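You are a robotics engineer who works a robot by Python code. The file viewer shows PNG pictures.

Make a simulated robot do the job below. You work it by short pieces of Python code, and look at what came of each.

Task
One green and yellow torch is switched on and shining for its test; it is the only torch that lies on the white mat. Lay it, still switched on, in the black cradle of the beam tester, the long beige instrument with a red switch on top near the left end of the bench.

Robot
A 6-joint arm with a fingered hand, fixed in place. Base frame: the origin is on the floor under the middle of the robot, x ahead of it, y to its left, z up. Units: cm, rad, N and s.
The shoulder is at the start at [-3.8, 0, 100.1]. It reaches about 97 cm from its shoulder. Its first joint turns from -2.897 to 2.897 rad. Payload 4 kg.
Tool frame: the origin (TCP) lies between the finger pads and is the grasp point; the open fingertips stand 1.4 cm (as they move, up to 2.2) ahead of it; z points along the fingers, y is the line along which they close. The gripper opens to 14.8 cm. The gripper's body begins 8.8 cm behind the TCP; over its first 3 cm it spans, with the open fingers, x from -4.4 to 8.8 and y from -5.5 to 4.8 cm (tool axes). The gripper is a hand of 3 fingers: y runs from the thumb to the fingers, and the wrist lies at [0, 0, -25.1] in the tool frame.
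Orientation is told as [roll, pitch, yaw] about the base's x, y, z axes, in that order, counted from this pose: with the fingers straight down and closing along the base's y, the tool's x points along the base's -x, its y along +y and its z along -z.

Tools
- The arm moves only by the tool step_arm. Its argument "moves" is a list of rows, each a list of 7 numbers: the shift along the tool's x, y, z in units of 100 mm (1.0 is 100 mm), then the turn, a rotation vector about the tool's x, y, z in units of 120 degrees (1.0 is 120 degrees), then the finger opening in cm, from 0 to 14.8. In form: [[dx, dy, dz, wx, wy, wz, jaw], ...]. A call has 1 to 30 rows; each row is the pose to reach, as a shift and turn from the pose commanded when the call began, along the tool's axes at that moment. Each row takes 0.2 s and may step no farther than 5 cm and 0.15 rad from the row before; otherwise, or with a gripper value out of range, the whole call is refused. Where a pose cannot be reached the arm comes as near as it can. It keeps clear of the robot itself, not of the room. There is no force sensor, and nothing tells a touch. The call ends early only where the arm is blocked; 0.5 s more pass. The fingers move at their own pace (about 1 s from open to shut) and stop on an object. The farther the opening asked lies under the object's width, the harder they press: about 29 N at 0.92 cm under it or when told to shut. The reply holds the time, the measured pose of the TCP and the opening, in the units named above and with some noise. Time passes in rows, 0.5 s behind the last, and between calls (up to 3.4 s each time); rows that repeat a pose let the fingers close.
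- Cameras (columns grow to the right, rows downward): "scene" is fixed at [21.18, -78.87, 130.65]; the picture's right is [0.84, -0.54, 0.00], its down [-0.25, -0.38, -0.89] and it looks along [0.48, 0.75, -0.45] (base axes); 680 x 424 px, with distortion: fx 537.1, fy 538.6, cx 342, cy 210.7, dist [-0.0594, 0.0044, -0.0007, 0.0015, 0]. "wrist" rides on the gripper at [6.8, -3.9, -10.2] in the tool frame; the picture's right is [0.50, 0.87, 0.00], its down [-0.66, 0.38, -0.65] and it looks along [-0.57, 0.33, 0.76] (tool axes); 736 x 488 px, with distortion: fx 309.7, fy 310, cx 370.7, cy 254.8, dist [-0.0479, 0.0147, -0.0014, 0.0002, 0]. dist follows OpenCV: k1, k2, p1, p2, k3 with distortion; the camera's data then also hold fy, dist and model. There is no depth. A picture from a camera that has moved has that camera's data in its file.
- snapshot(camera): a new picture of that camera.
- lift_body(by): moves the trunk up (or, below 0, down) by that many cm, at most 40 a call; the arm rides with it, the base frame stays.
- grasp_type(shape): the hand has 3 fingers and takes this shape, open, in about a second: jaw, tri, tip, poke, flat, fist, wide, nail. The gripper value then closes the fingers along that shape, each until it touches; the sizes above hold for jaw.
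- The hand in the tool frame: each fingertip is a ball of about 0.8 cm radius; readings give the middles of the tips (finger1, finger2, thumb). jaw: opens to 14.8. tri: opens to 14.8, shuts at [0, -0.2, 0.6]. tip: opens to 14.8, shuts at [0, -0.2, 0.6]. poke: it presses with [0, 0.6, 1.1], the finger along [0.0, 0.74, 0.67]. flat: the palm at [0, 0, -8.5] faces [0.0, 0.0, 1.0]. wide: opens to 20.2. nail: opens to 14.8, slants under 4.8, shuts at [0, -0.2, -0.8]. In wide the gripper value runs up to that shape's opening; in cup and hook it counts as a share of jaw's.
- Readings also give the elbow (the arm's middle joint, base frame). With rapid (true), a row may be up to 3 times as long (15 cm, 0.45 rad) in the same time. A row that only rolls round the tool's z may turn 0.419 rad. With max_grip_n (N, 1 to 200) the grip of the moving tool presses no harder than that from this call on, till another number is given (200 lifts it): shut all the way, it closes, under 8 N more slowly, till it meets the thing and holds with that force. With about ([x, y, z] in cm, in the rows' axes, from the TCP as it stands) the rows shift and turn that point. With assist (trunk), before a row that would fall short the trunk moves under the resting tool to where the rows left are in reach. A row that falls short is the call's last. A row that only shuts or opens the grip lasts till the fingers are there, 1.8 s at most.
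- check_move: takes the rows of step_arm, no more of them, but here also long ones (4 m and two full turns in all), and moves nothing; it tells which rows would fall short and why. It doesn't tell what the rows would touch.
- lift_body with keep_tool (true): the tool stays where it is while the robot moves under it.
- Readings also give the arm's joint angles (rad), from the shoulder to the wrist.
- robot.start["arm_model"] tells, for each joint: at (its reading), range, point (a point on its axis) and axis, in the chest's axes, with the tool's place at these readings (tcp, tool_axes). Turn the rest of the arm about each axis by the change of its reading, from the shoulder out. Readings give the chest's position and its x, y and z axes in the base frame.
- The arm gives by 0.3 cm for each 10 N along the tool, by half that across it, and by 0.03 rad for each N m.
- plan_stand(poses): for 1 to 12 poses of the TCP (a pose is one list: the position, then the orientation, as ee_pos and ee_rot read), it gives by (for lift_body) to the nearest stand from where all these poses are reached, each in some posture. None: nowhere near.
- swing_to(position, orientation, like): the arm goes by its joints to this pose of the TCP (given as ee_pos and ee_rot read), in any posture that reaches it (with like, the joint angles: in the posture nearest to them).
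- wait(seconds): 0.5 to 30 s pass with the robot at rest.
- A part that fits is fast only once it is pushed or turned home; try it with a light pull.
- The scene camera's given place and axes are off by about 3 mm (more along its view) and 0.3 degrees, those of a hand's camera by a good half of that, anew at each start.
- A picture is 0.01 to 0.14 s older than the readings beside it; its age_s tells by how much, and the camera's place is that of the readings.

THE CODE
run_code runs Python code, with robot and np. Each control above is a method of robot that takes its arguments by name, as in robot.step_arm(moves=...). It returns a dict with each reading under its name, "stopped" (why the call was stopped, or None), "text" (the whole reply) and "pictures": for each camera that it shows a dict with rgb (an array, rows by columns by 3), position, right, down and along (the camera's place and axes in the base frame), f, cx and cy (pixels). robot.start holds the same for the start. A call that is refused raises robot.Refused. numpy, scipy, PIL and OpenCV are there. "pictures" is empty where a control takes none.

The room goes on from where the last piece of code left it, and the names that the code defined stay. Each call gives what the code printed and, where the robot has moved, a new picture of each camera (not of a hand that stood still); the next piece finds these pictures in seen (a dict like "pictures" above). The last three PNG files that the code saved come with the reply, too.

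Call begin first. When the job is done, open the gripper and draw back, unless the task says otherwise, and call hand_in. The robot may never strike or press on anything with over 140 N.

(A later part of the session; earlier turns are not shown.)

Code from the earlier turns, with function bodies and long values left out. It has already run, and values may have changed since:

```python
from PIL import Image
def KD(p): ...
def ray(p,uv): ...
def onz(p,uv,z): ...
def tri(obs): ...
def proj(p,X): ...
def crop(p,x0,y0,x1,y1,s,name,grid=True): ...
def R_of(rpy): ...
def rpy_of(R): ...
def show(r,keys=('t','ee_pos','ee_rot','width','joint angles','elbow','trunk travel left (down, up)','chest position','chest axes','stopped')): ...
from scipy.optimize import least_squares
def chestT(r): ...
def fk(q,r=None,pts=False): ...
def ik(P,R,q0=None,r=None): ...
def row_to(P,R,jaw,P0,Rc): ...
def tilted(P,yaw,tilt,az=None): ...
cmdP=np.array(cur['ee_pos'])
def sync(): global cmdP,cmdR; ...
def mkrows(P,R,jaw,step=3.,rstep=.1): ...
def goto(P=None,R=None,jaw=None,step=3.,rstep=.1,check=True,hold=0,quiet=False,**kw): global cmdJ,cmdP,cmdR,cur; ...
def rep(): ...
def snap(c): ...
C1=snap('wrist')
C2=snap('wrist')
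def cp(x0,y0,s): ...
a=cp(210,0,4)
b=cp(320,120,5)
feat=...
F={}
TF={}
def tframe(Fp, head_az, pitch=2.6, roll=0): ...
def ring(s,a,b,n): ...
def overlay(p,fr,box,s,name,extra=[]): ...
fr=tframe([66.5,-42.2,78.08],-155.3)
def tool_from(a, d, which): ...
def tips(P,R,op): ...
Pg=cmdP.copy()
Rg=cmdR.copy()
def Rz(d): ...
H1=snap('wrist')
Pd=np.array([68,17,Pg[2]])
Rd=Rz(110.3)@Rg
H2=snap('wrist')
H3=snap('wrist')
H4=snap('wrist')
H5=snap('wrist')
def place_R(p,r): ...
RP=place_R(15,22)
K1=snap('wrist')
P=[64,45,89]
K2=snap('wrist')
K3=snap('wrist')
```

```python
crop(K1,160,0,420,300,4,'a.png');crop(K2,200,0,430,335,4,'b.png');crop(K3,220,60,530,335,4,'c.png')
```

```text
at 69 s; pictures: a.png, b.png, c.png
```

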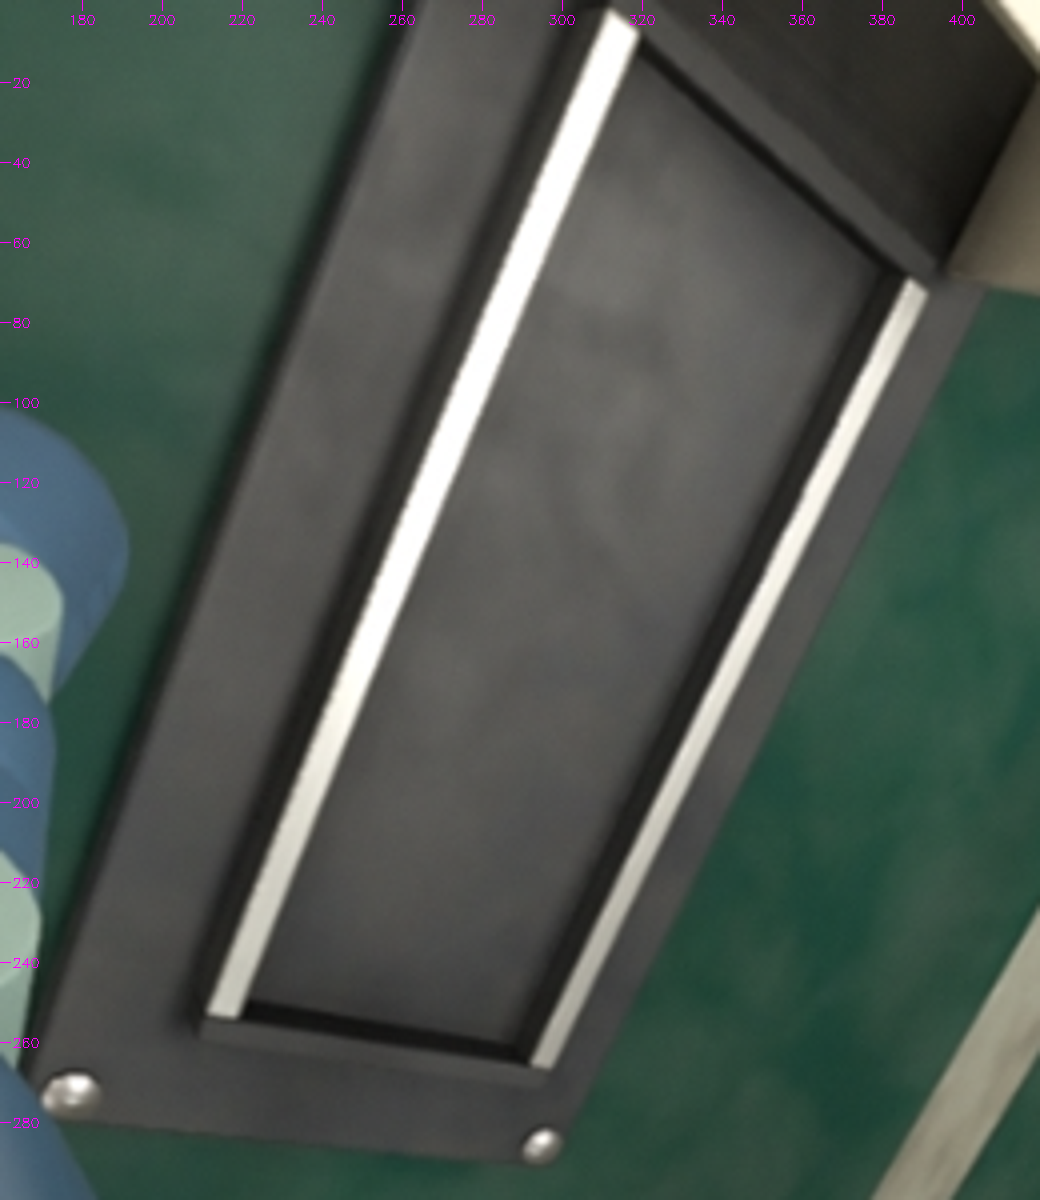

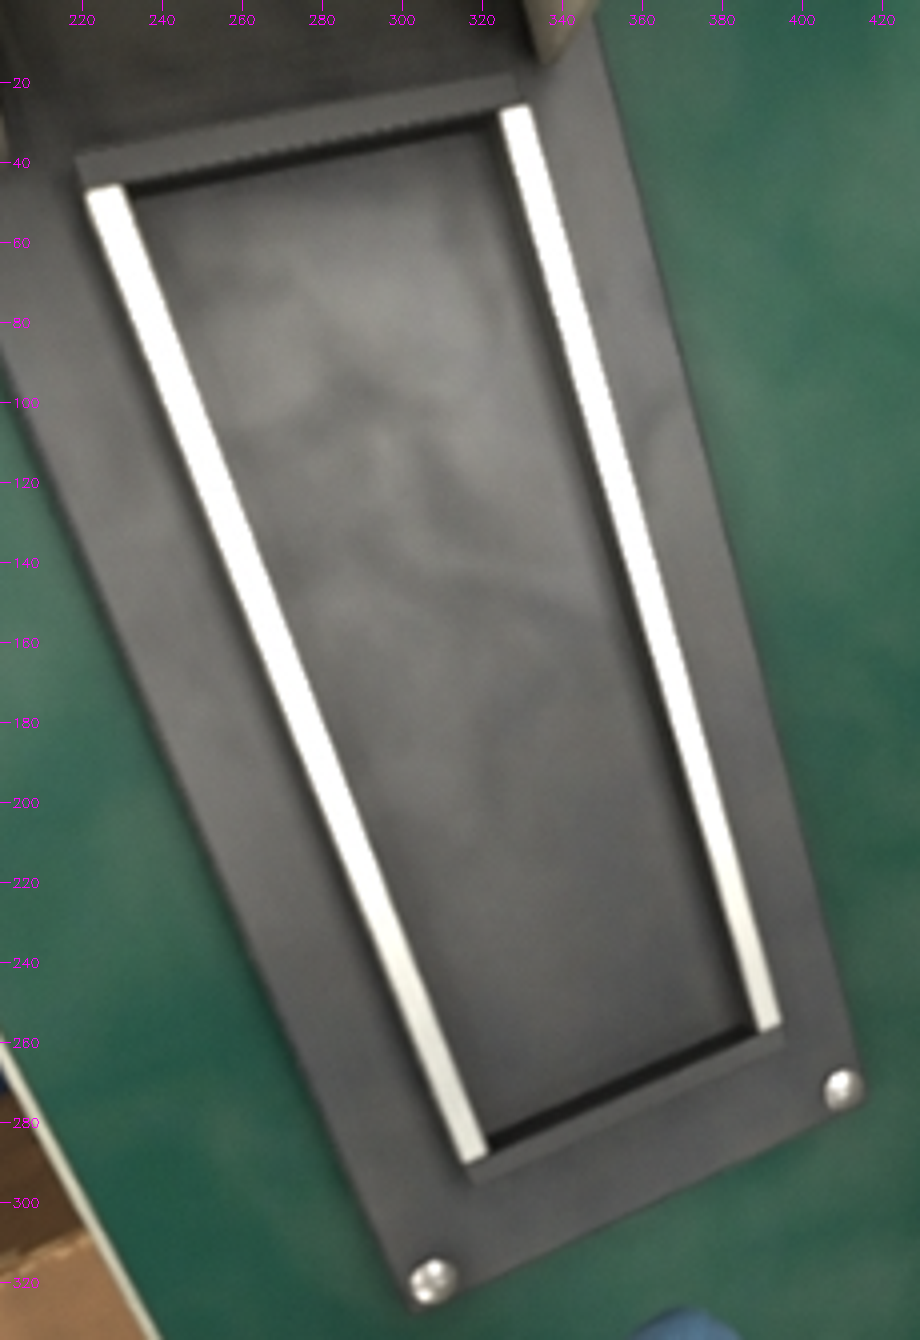

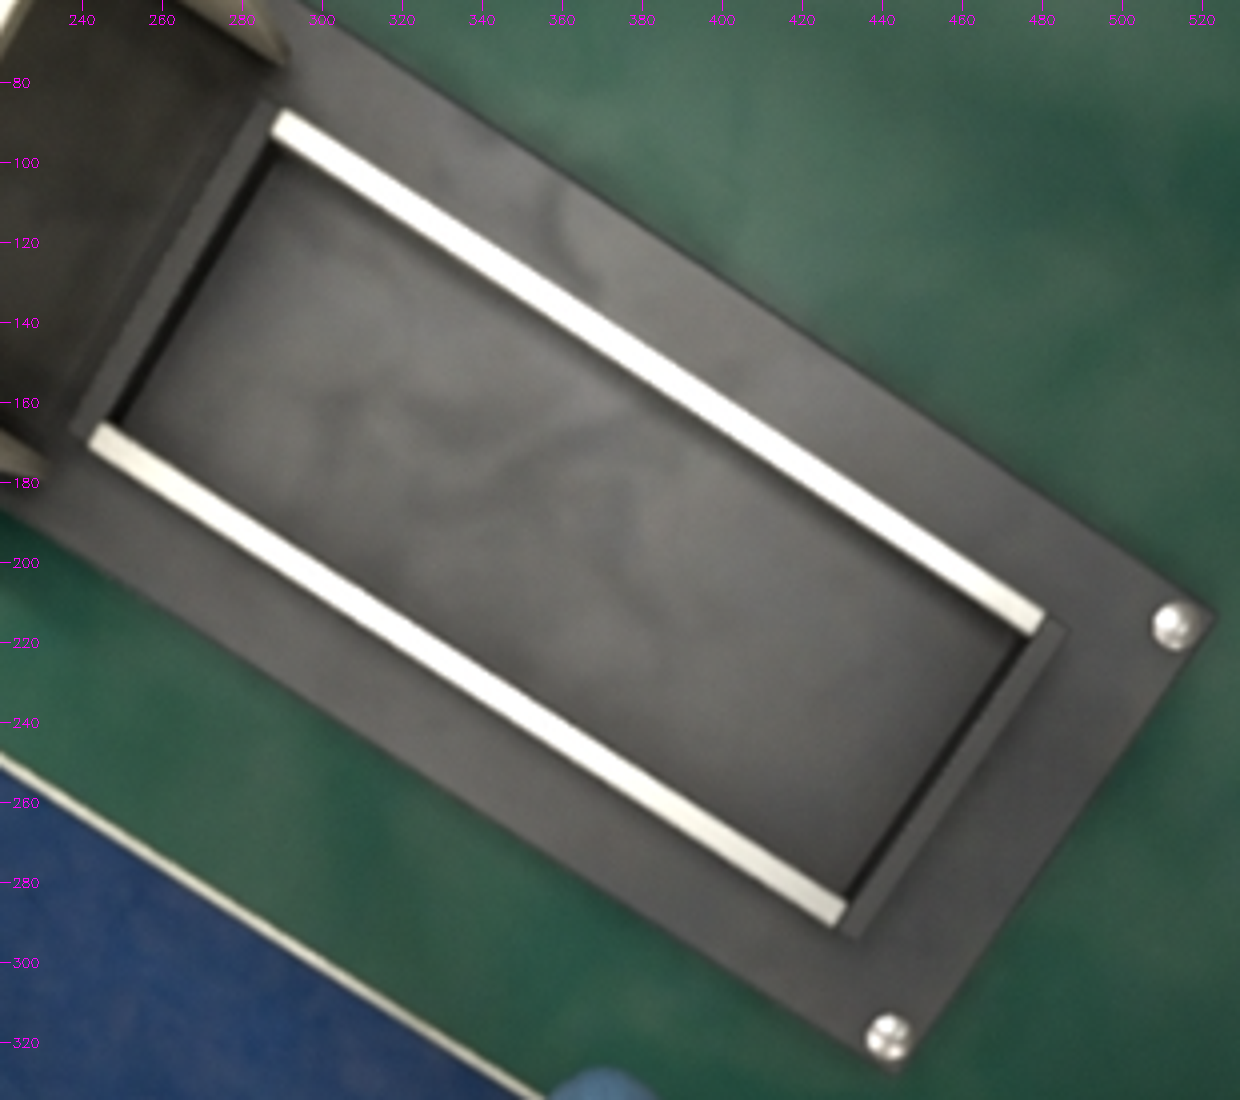

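```python
k1=cp(160,0,4);k2=cp(200,0,4);k3=cp(220,60,4)
KO={'rA0':(k1(223,1016),k2(476,1159),k3(841,916)),'rB0':(k1(541,1066),k2(770,1029),k3(1039,625)),
'rA1':(k1(624,20),k2(104,188),k3(96,432)),'rB1':(k1(918,286),k2(513,107),k3(278,120)),
'screw1':(k1(72,1094),k2(433,1281),k3(888,1037)),'screw2':(k1(542,1145),k2(843,1089),k3(1173,626))}
for k,(p1,p2,p3) in KO.items():
    X,e=tri([(K1,p1),(K2,p2),(K3,p3),(C2,feat[k][0]),(C1,feat[k][1])]);F[k]=X;print(k,X,e, '|',onz(K1,p1,X[2])[:2],onz(K2,p2,X[2])[:2],onz(K3,p3,X[2])[:2])
print('floor corner B0',tri([(K1,k1(515,1046)),(C2,a(350,553)),(K2,k2(745,1024)),(K3,k3(1015,640))]))
print('floor corner B1',tri([(K1,k1(876,270)),(C2,a(1062,487)),(K2,k2(481,130)),(C1,b(724,738))]))
hd=np.array([np.cos(np.radians(-45)),np.sin(np.radians(-45)),0]);gd=np.array([hd[1],-hd[0],0])
RG=Rz(-135)@place_R(15,0)
print(ik(np.array([60.7,23,78.]),RG))
goto([60,34,90],Rz(-100)@place_R(15,5),rstep=.14)
J1=snap('wrist')
goto([59,24,90],RG,rstep=.14)
J2=snap('wrist')
Image.fromarray(J1['rgb']).save('a.png')
```

```text
rA0 [62.47 38.41 76.79] [0.08, 0.12, 0.04, 0.07, 0.04] | [62.56 38.37] [62.38 38.49] [62.5  38.39]
rB0 [69.49 38.4  76.75] [0.08, 0.11, 0.04, 0.07, 0.05] | [69.6  38.38] [69.38 38.45] [69.53 38.38]
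rA1 [62.52 56.26 76.73] [0.04, 0.11, 0.04, 0.09, 0.11] | [62.57 56.28] [62.41 56.3 ] [62.56 56.24]
rB1 [69.59 56.27 76.65] [0.1, 0.14, 0.0, 0.09, 0.08] | [69.71 56.3 ] [69.46 56.33] [69.59 56.27]
screw1 [60.75 35.77 75.84] [0.07, 0.12, 0.02, 0.08, 0.04] | [60.82 35.75] [60.65 35.85] [60.76 35.79]
screw2 [71.22 35.74 75.77] [0.09, 0.07, 0.03, 0.12, 0.03] | [71.33 35.73] [71.16 35.8 ] [71.21 35.76]
floor corner B0 (array([69.16, 38.43, 75.92]), [0.12, 0.11, 0.02, 0.03])
floor corner B1 (array([69.2 , 56.27, 75.81]), [0.05, 0.09, 0.13, 0.09])
(array([-0.49,  0.58,  0.  ,  1.08, -0.39,  1.21,  2.96]), np.float64(3.494159477593378e-14))
t 71.7 pos [60.24, 33.88, 89.89] err [ 0.24 -0.12 -0.11] rerr [-0.1 -0.2  0.1] w 14.73 q [-0.67, 0.855, 0.0, 0.236, -0.408, 1.719, 2.288] tips [[7.21, 4.1, 0.61], [-7.07, 4.07, 0.63], [-0.08, -8.19, 0.53]] trunk [-1.0, 30.7]
t 73.1 pos [59.19, 23.88, 89.57] err [ 0.19 -0.12 -0.43] rerr [ 0.1 -0.2 -0.2] w 14.73 q [-0.543, 0.524, 0.0, 0.852, -0.38, 1.491, 2.906] tips [[7.21, 4.1, 0.61], [-7.07, 4.07, 0.63], [-0.08, -8.19, 0.53]] trunk [-1.0, 30.7]
at 73 s; pictures: scene, wrist, a.png
```

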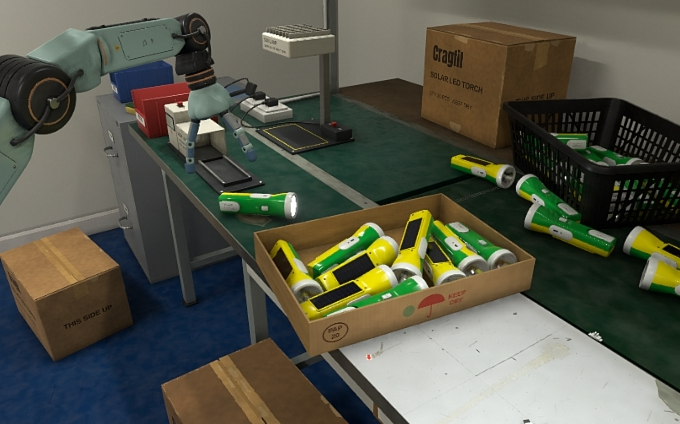

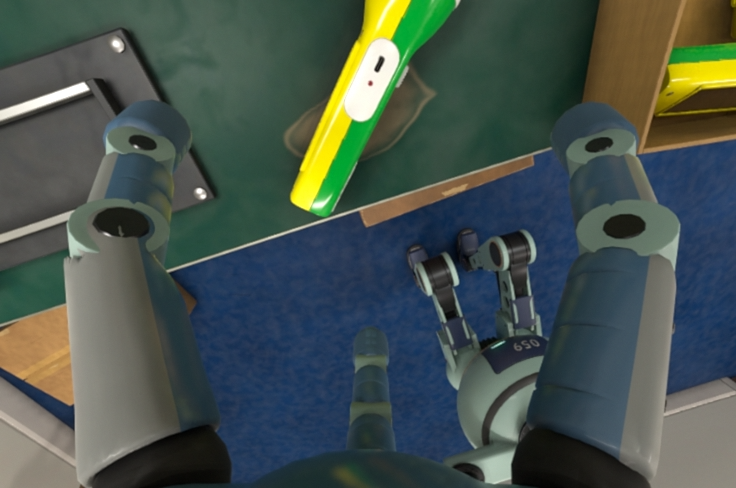

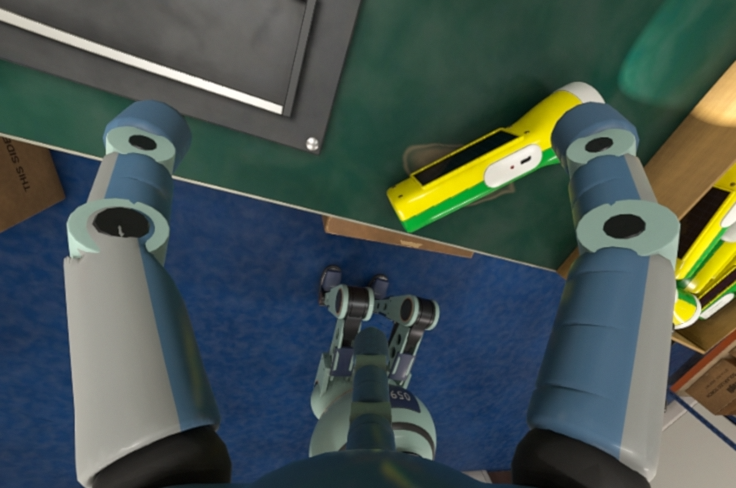

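```python
crop(J2,280,0,470,230,5,'a.png');crop(J1,380,70,620,245,5,'b.png');crop(H5,320,0,440,190,5,'c.png')
```

```text
at 73 s; pictures: a.png, b.png, c.png
```

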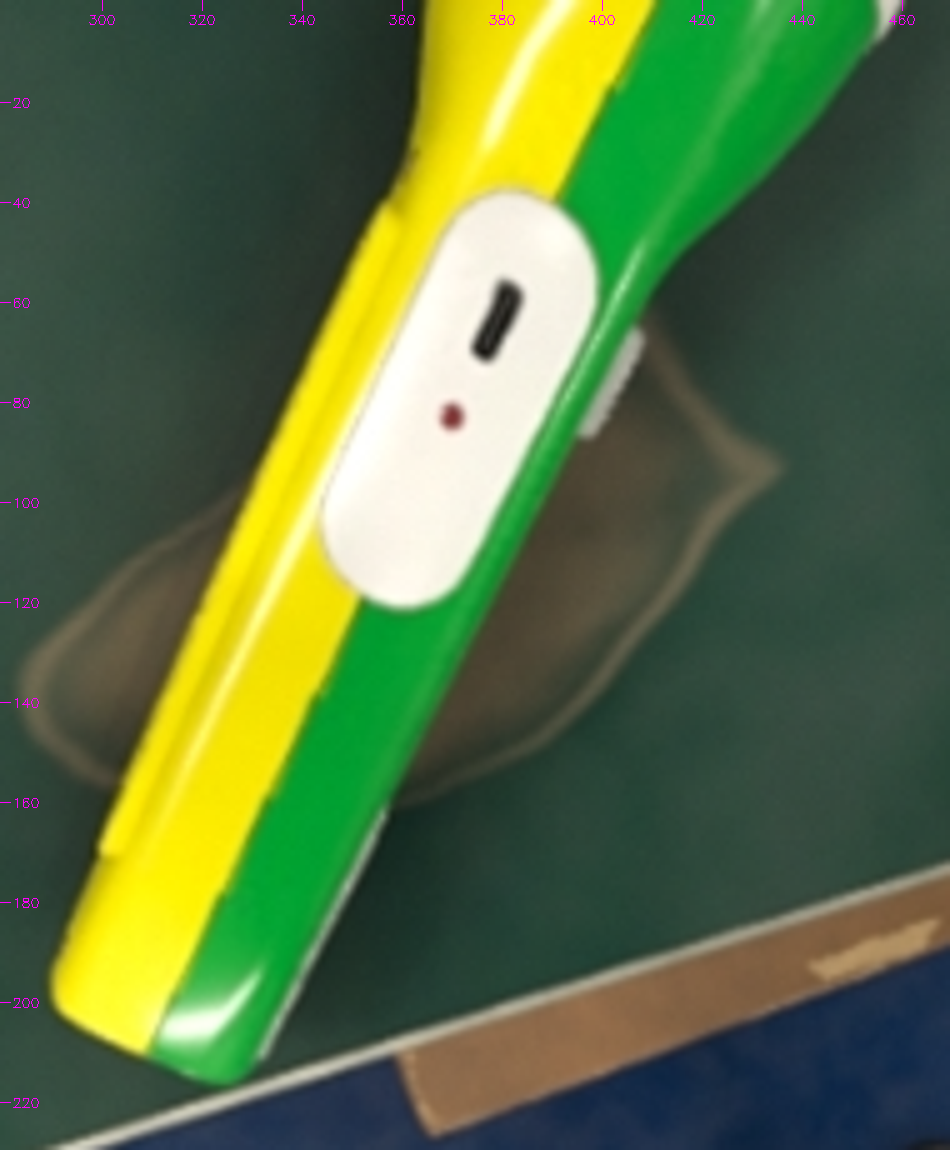

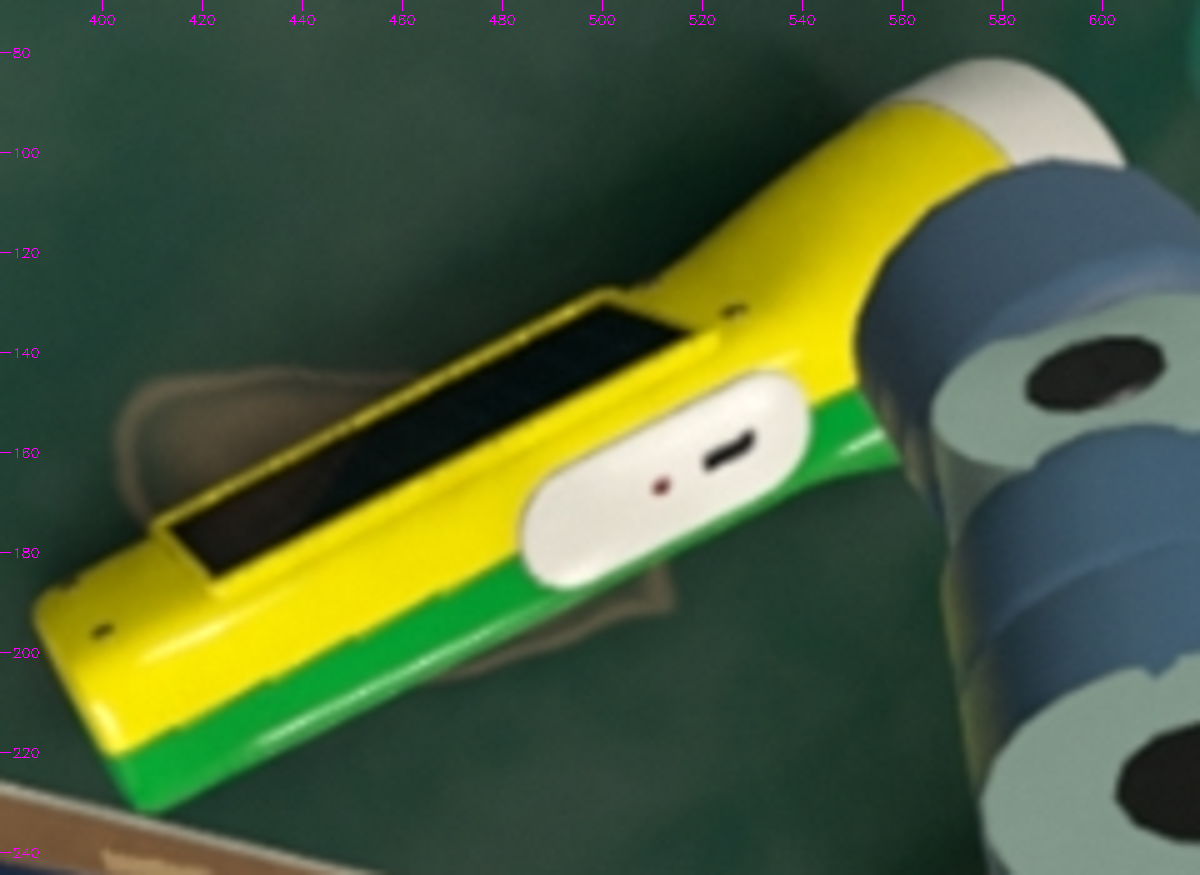

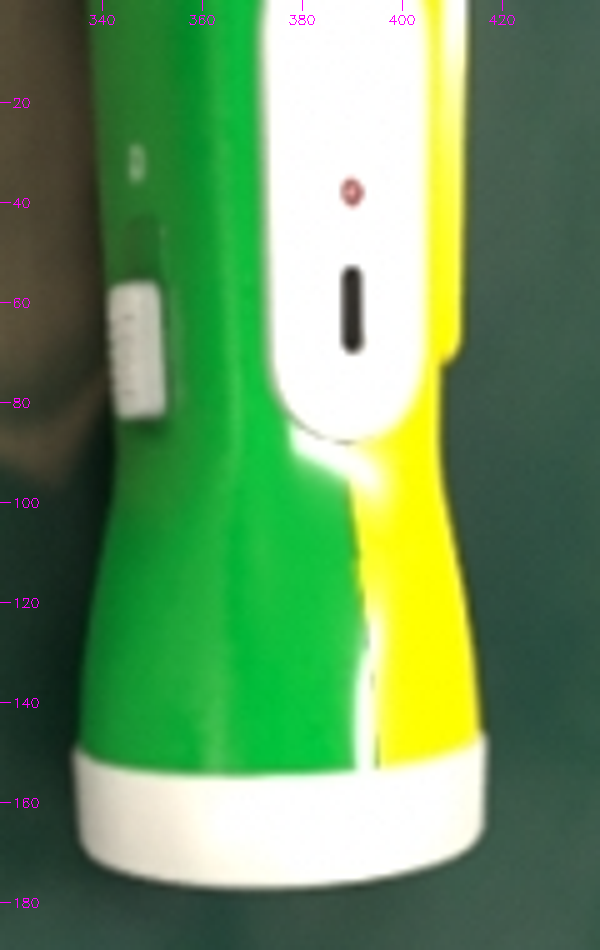

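```python
TL={k:fr[1].T@(X-fr[0]) for k,X in TF.items()}
for k in ('led','seamhead','seamtail','plate_head','plate_tail'): TL[k][1]=0
j2=cp(280,0,5);j1=cp(380,70,5);h5=cp(320,0,5)
obs=[(J2,'led',j2(452,417)),(J2,'plate_head',j2(554,202)),(J2,'plate_tail',j2(361,597)),(J2,'seamtail',j2(150,1055)),(J2,'solar_tail',j2(100,853)),(J2,'solar_head',j2(385,202)),
(J1,'led',j1(661,486)),(J1,'plate_head',j1(810,408)),(J1,'plate_tail',j1(521,554)),(J1,'seamtail',j1(108,757)),
(H5,'led',h5(351,192)),(H5,'plate_head',h5(346,441)),(H5,'seamhead',h5(378,768))]
def fitpose(obs,x0,free=range(6)):
    free=list(free);x0=np.array(x0,float)
    def full(x): y=x0.copy();y[free]=x;return y
    def f(x):
        y=full(x);o,M=tframe(y[:3],y[3],y[4],y[5])
        return np.concatenate([proj(p,o+M@TL[k])[0]-np.array(uv) for p,k,uv in obs])
    s=least_squares(f,x0[free]);print(full(s.x),'res',s.fun)
    y=full(s.x);return tframe(y[:3],y[3],y[4],y[5]),y
fr2,y2=fitpose(obs,[69.5,15.5,77.9,-45,2.6,0])
fr2,y2=fitpose(obs,[69.5,15.5,77.9,-45,2.6,0],range(4))
overlay(J2,fr2,(280,0,470,230),4,'a.png');overlay(H5,fr2,(320,0,440,190),5,'b.png')
```

```text
[ 70.1   15.83  78.15 -44.42   2.77  -5.42] res [ 0.01 -0.08  0.21 -1.08  1.09 -0.3  -0.48 -0.54  0.53 -0.65  0.17  0.06
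 -0.57  0.33 -0.68 -0.22  0.3   0.42  1.55 -0.49  0.24 -1.87  0.68  0.23
 -0.48 -1.24]
[ 69.95  15.69  78.11 -44.56   2.6    0.  ] res [-0.1  -0.17  0.35 -0.97  0.92 -0.41 -0.65 -0.47  0.89 -1.16  0.52  0.61
 -0.58  0.23 -0.73 -0.13  0.31  0.3   1.58 -0.47  0.36 -1.84  0.45  0.24
  0.11 -1.32]
at 73 s; pictures: a.png, b.png
```

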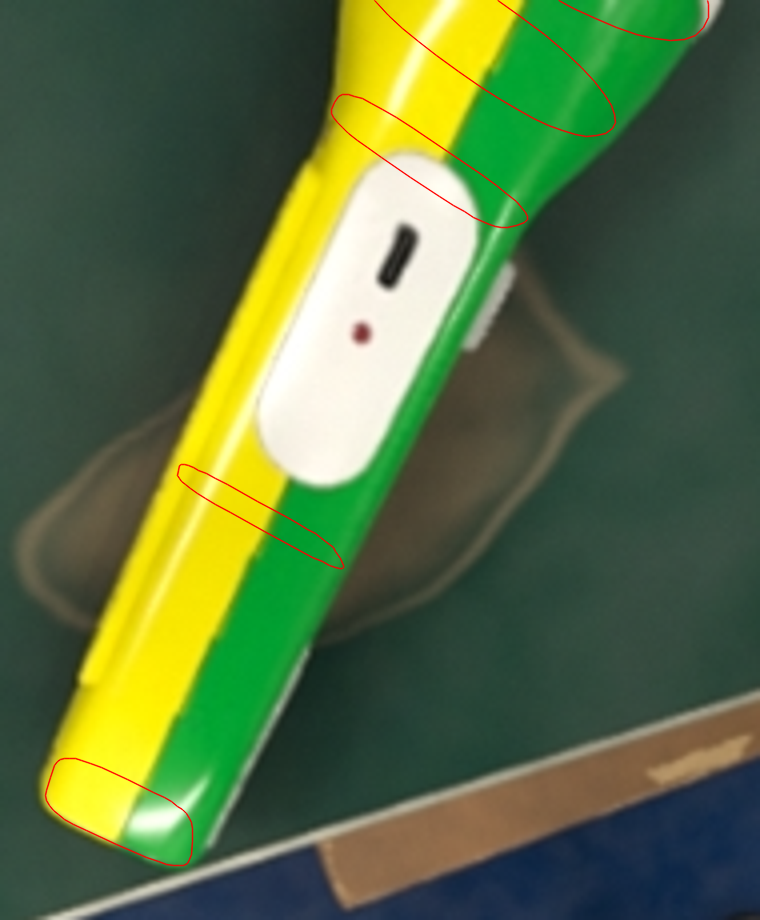

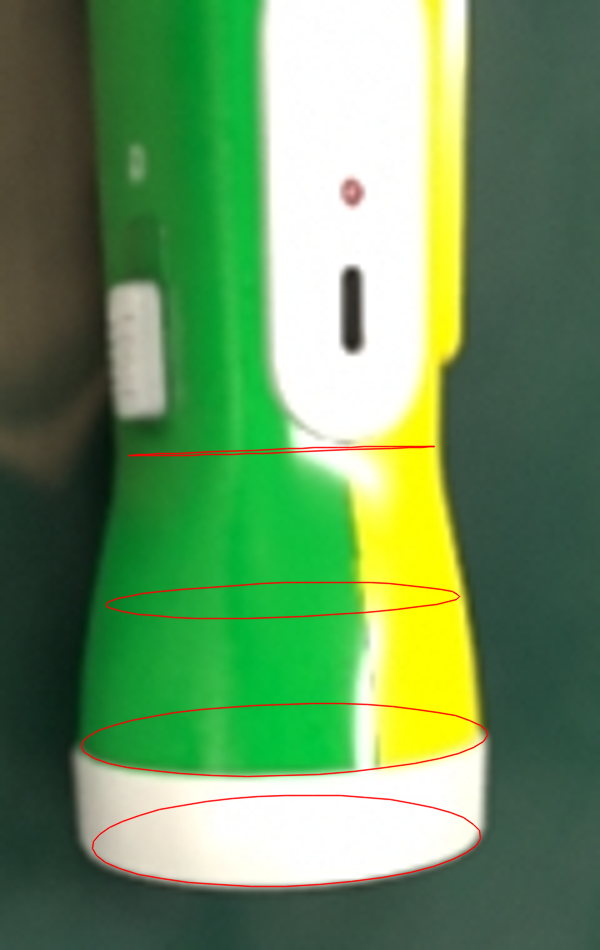

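```python
fr2=(fr2[0]+[0,0,-0.08],fr2[1])
RG=Rz(-44.6-90)@place_R(15.5,0);aG=RG[:,2];gd=fr2[1][:,1]
CG=fr2[0]+fr2[1]@np.array([12.0,0.83,0.45]);PG=CG-.6*aG
for op in (7.8,5.3):
    T=tips(PG,RG,op);print(op,T,(T-fr2[0])@fr2[1])
print(PG,ik(PG,RG))
goto(PG-aG*4+gd*.2,RG,jaw=7.8,step=1.5)
L1=snap('wrist')
overlay(L1,fr2,(200,0,560,360),3,'a.png')
```

```text
7.8 [[61.96 19.1  79.03]
 [56.37 24.6  76.85]
 [64.12 26.87 77.94]] [[ 8.03  3.18  1.36]
 [15.97  3.18 -0.46]
 [12.   -3.87  0.45]]
5.3 [[61.65 20.27 78.74]
 [57.55 24.32 77.14]
 [63.24 25.98 77.94]] [[ 9.09  2.56  1.12]
 [14.91  2.55 -0.22]
 [12.   -2.62  0.45]]
[60.7  23.63 78.52] (array([-0.5 ,  0.58,  0.  ,  1.06, -0.4 ,  1.22,  2.96]), np.float64(4.891552356141426e-10))
t 74.8 pos [60.06, 24.0, 82.09] err [ 0.26 -0.24 -0.28] rerr [-0.2 -0.  -0.2] w 7.47 q [-0.525, 0.557, 0.0, 1.011, -0.398, 1.306, 2.955] tips [[3.41, 1.97, 0.46], [-3.61, 1.95, 0.5], [0.01, -4.81, 0.55]] trunk [-1.0, 30.7]
at 75 s; pictures: scene, wrist, a.png
```

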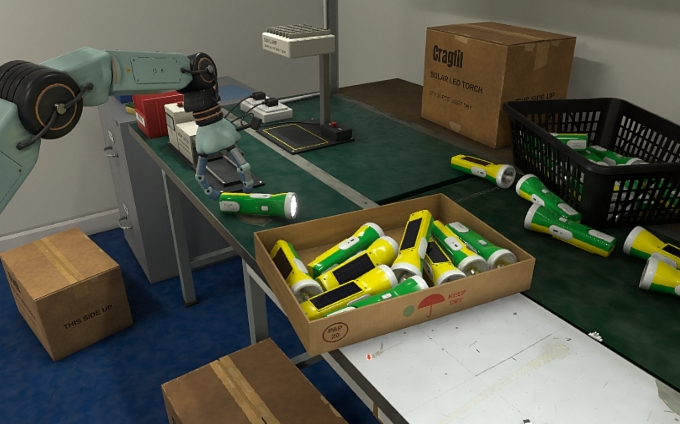

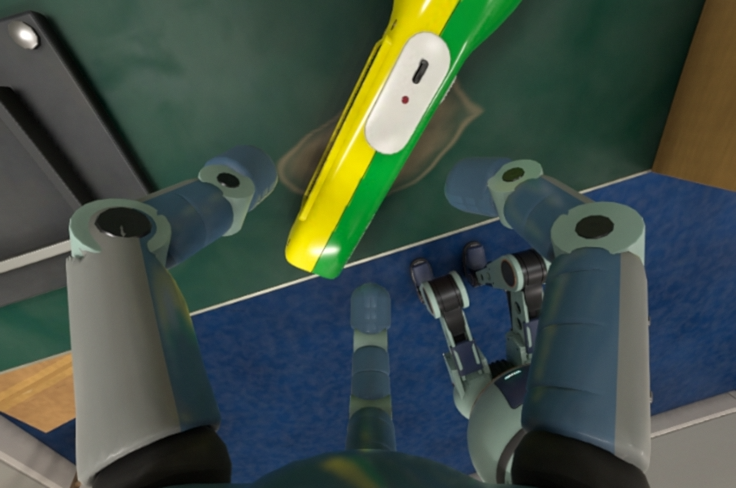

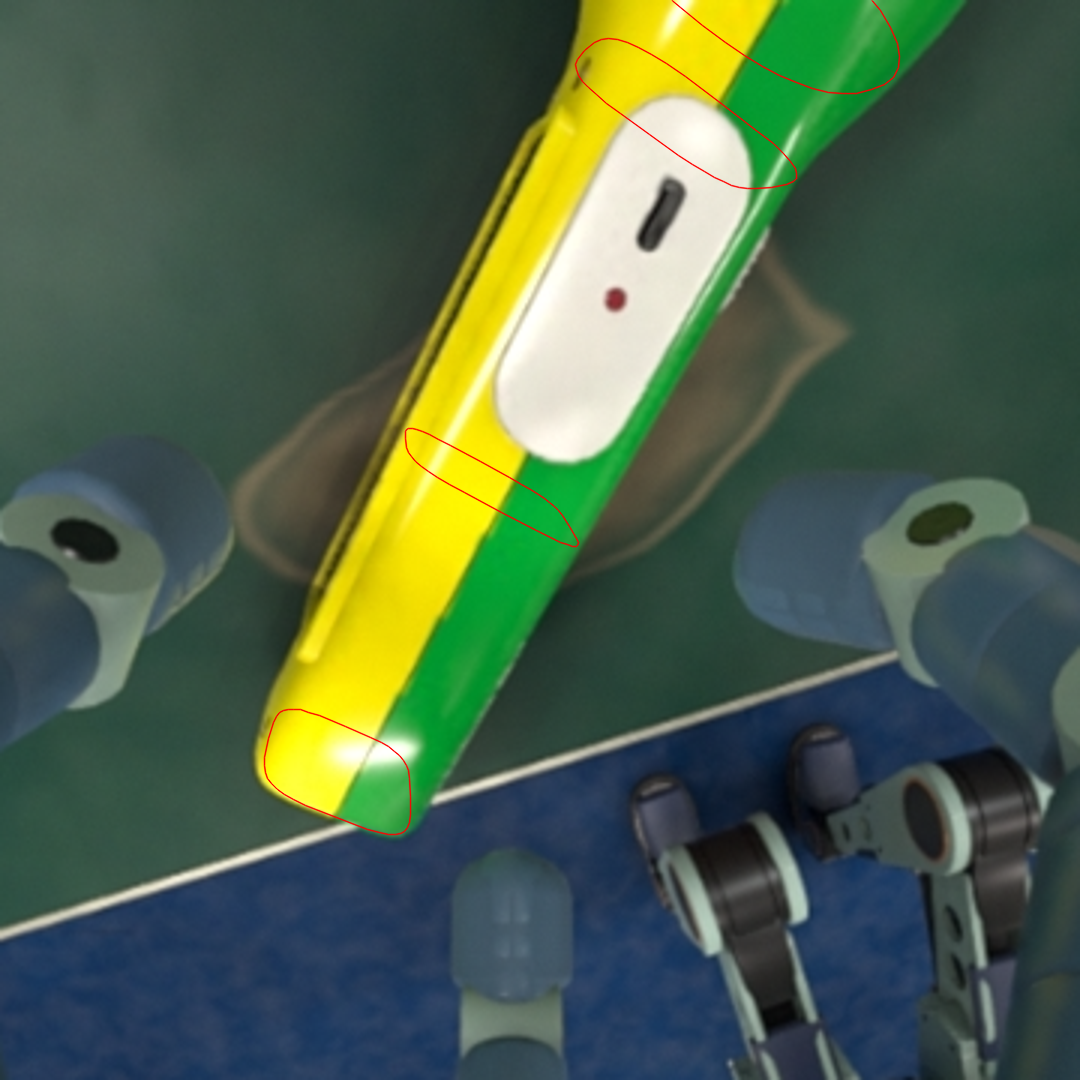

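```python
cur=robot.wait(seconds=0.5);rep()
goto(jaw=8.3,hold=1,max_grip_n=200)
def settle(Pt,Rt=None,n=2,tol=.08,gain=.8):
    for i in range(n):
        e=np.array(Pt)-np.array(cur['ee_pos'])
        if np.linalg.norm(e)<tol: break
        goto(cmdP+gain*e,hold=1,quiet=True)
    print('target',np.array(Pt),'at',cur['ee_pos']);rep()
if cur['fingertips'][0][1]>2.3:
    goto(PG+gd*.15+[-.2,.2,.25],RG,step=.8,hold=1)
    L2=snap('wrist')
    crop(snap('scene'),190,140,340,250,8,'a.png')
```

```text
t 75.3 pos [60.08, 24.0, 82.05] err [ 0.28 -0.24 -0.32] rerr [-0.1  0.  -0.2] w 7.62 q [-0.525, 0.557, 0.0, 1.012, -0.398, 1.304, 2.955] tips [[3.97, 2.33, 0.66], [-3.99, 2.35, 0.57], [0.02, -4.57, 0.61]] trunk [-1.0, 30.7]
t 76.0 pos [60.08, 24.01, 82.06] err [ 0.28 -0.23 -0.31] rerr [-0.1  0.  -0.2] w 8.24 q [-0.525, 0.557, 0.0, 1.011, -0.398, 1.304, 2.955] tips [[4.17, 2.41, 0.68], [-4.29, 2.56, 0.59], [-0.02, -4.87, 0.69]] trunk [-1.0, 30.7]
t 78.0 pos [60.5, 23.78, 78.64] err [ 0.1   0.05 -0.13] rerr [-0.1  0.  -0.2] w 8.25 q [-0.508, 0.583, 0.0, 1.054, -0.401, 1.232, 2.967] tips [[4.17, 2.41, 0.68], [-4.29, 2.56, 0.59], [-0.02, -4.87, 0.69]] trunk [-1.0, 30.7]
at 78 s; pictures: scene, wrist, a.png
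```

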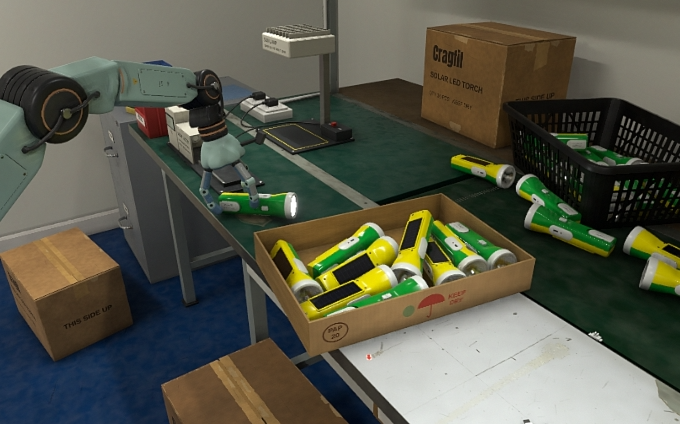

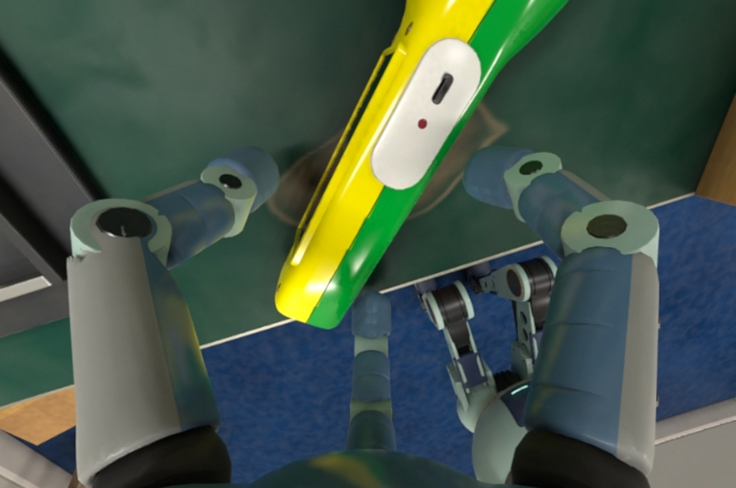

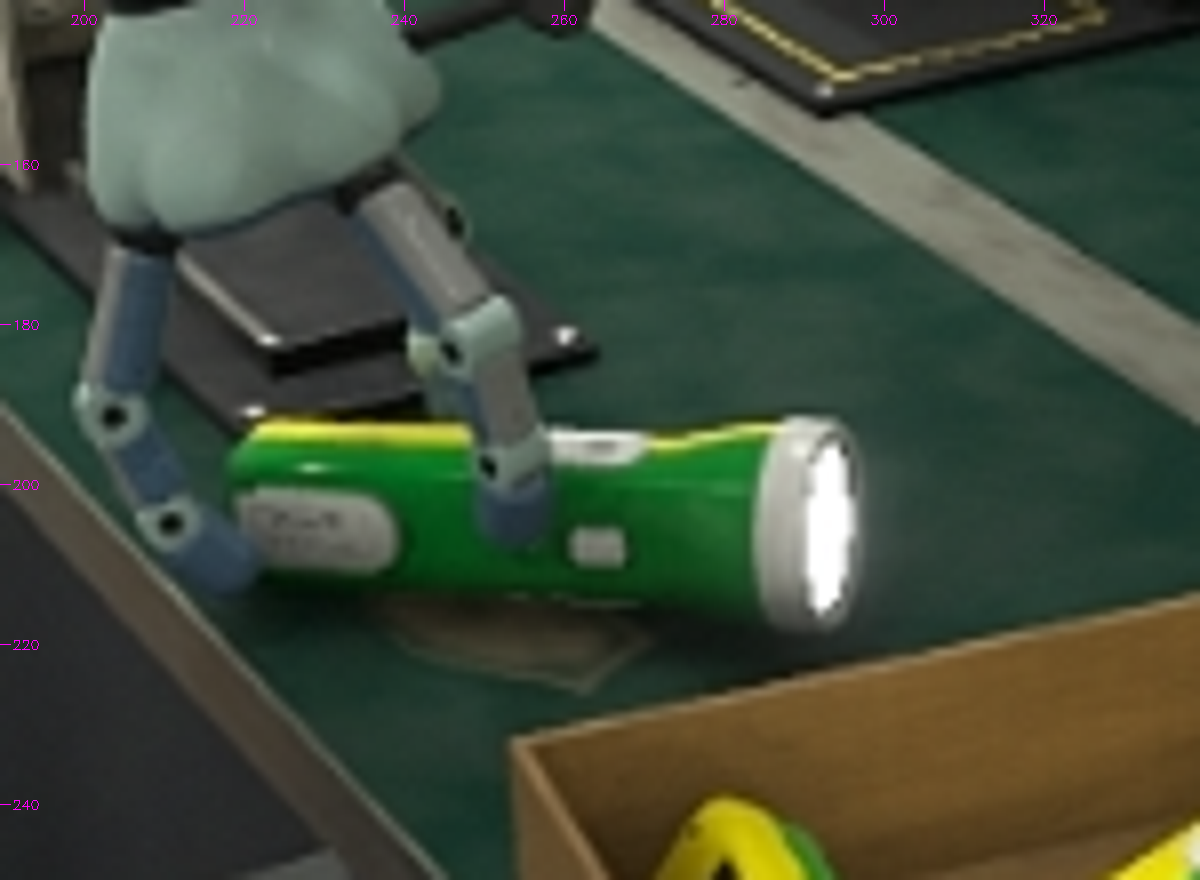

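```python
settle(PG+[0,0,-0.05],n=1)
goto(jaw=6.4,hold=1,max_grip_n=22)
goto(jaw=3.5,hold=3,max_grip_n=22)
L3=snap('wrist');gr3=dict(cur)
goto(cmdP+[0,0,2.5],step=.6,hold=1)
L4=snap('wrist');gr4=dict(cur)
crop(snap('scene'),190,130,340,240,8,'a.png')
Image.fromarray(L3['rgb']).save('b.png')
```

```text
target [60.7  23.63 78.47] at [60.68, 23.69, 78.5]
t 78.5 pos [60.68, 23.69, 78.5] err [ 0.12  0.08 -0.13] rerr [-0.1  0.  -0.2] w 8.25 q [-0.504, 0.588, 0.0, 1.049, -0.401, 1.23, 2.965] tips [[4.17, 2.41, 0.68], [-4.29, 2.56, 0.59], [-0.02, -4.87, 0.69]] trunk [-1.0, 30.7]
t 80.0 pos [60.66, 23.7, 78.52] err [ 0.1   0.09 -0.11] rerr [-0.1  0.  -0.2] w 6.29 q [-0.506, 0.588, 0.0, 1.051, -0.401, 1.23, 2.965] tips [[3.35, 2.02, 0.66], [-3.41, 2.0, 0.55], [-0.05, -4.09, 0.58]] trunk [-1.0, 30.7]
t 81.7 pos [60.66, 23.7, 78.5] err [ 0.1   0.09 -0.13] rerr [-0.1  0.  -0.2] w 3.89 q [-0.506, 0.588, 0.0, 1.051, -0.401, 1.23, 2.965] tips [[1.09, 1.18, 0.16], [-1.23, 1.17, 0.13], [-0.05, -3.21, 0.62]] trunk [-1.0, 30.7]
t 83.1 pos [60.71, 23.49, 81.05] err [ 0.15 -0.12 -0.08] rerr [ 0.1 -0.   0. ] w 3.93 q [-0.51, 0.572, 0.0, 1.007, -0.394, 1.286, 2.944] tips [[0.9, 1.22, 0.07], [-1.13, 1.29, 0.09], [0.01, -3.05, 0.63]] trunk [-1.0, 30.7]
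at 83 s; pictures: scene, wrist, a.png, b.png
```

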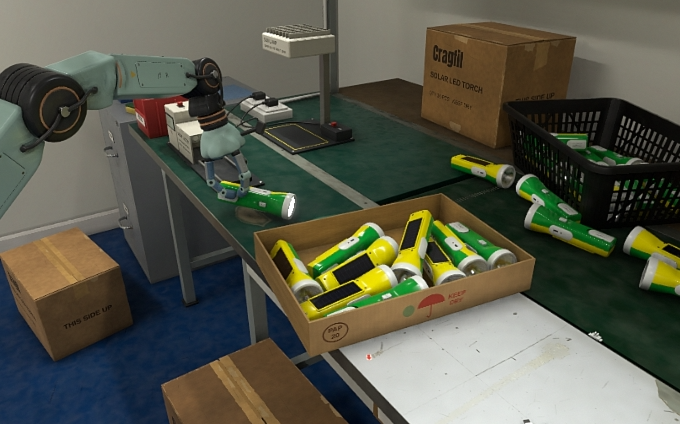

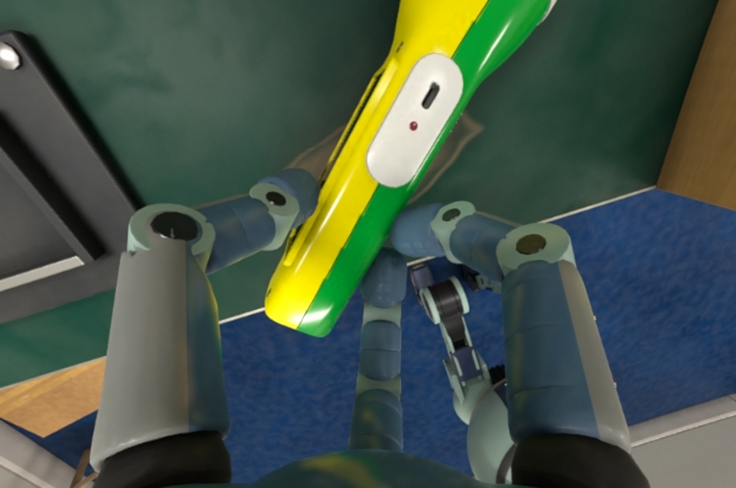

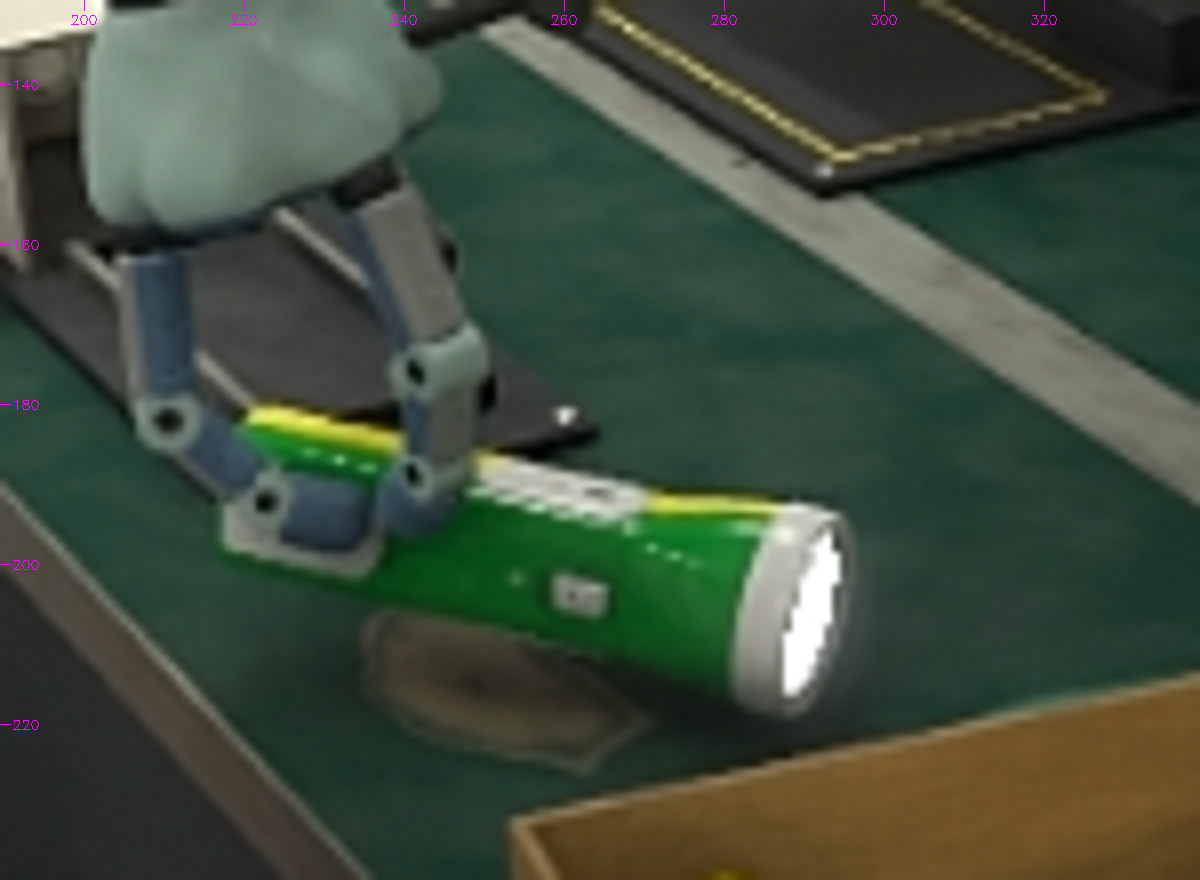

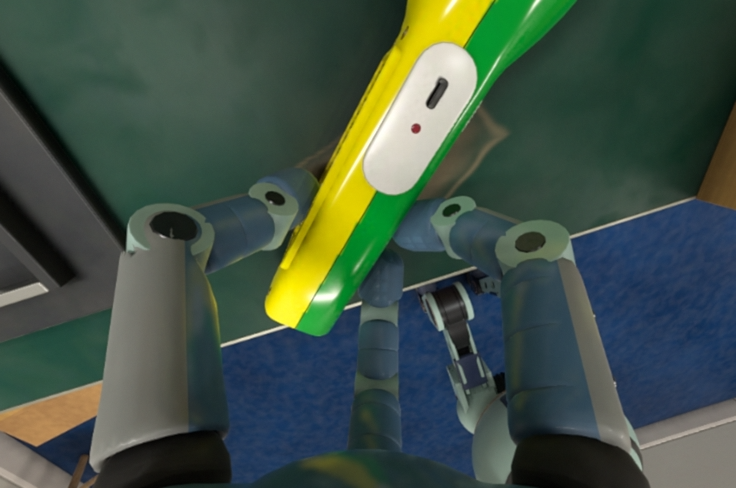

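```python
crop(L3,250,0,590,345,3,'a.png');crop(L4,250,0,590,345,3,'b.png')
cur=robot.wait(seconds=2);rep()
L5=snap('wrist');crop(L5,250,0,590,345,3,'c.png')
```

```text
t 85.1 pos [60.7, 23.49, 81.04] err [ 0.14 -0.12 -0.09] rerr [-0.   0.1 -0.3] w 3.9 q [-0.51, 0.572, 0.0, 1.007, -0.394, 1.286, 2.944] tips [[0.9, 1.22, 0.07], [-1.13, 1.29, 0.09], [0.01, -3.05, 0.63]] trunk [-1.0, 30.7]
at 85 s; pictures: scene, wrist, a.png, b.png, c.png
```

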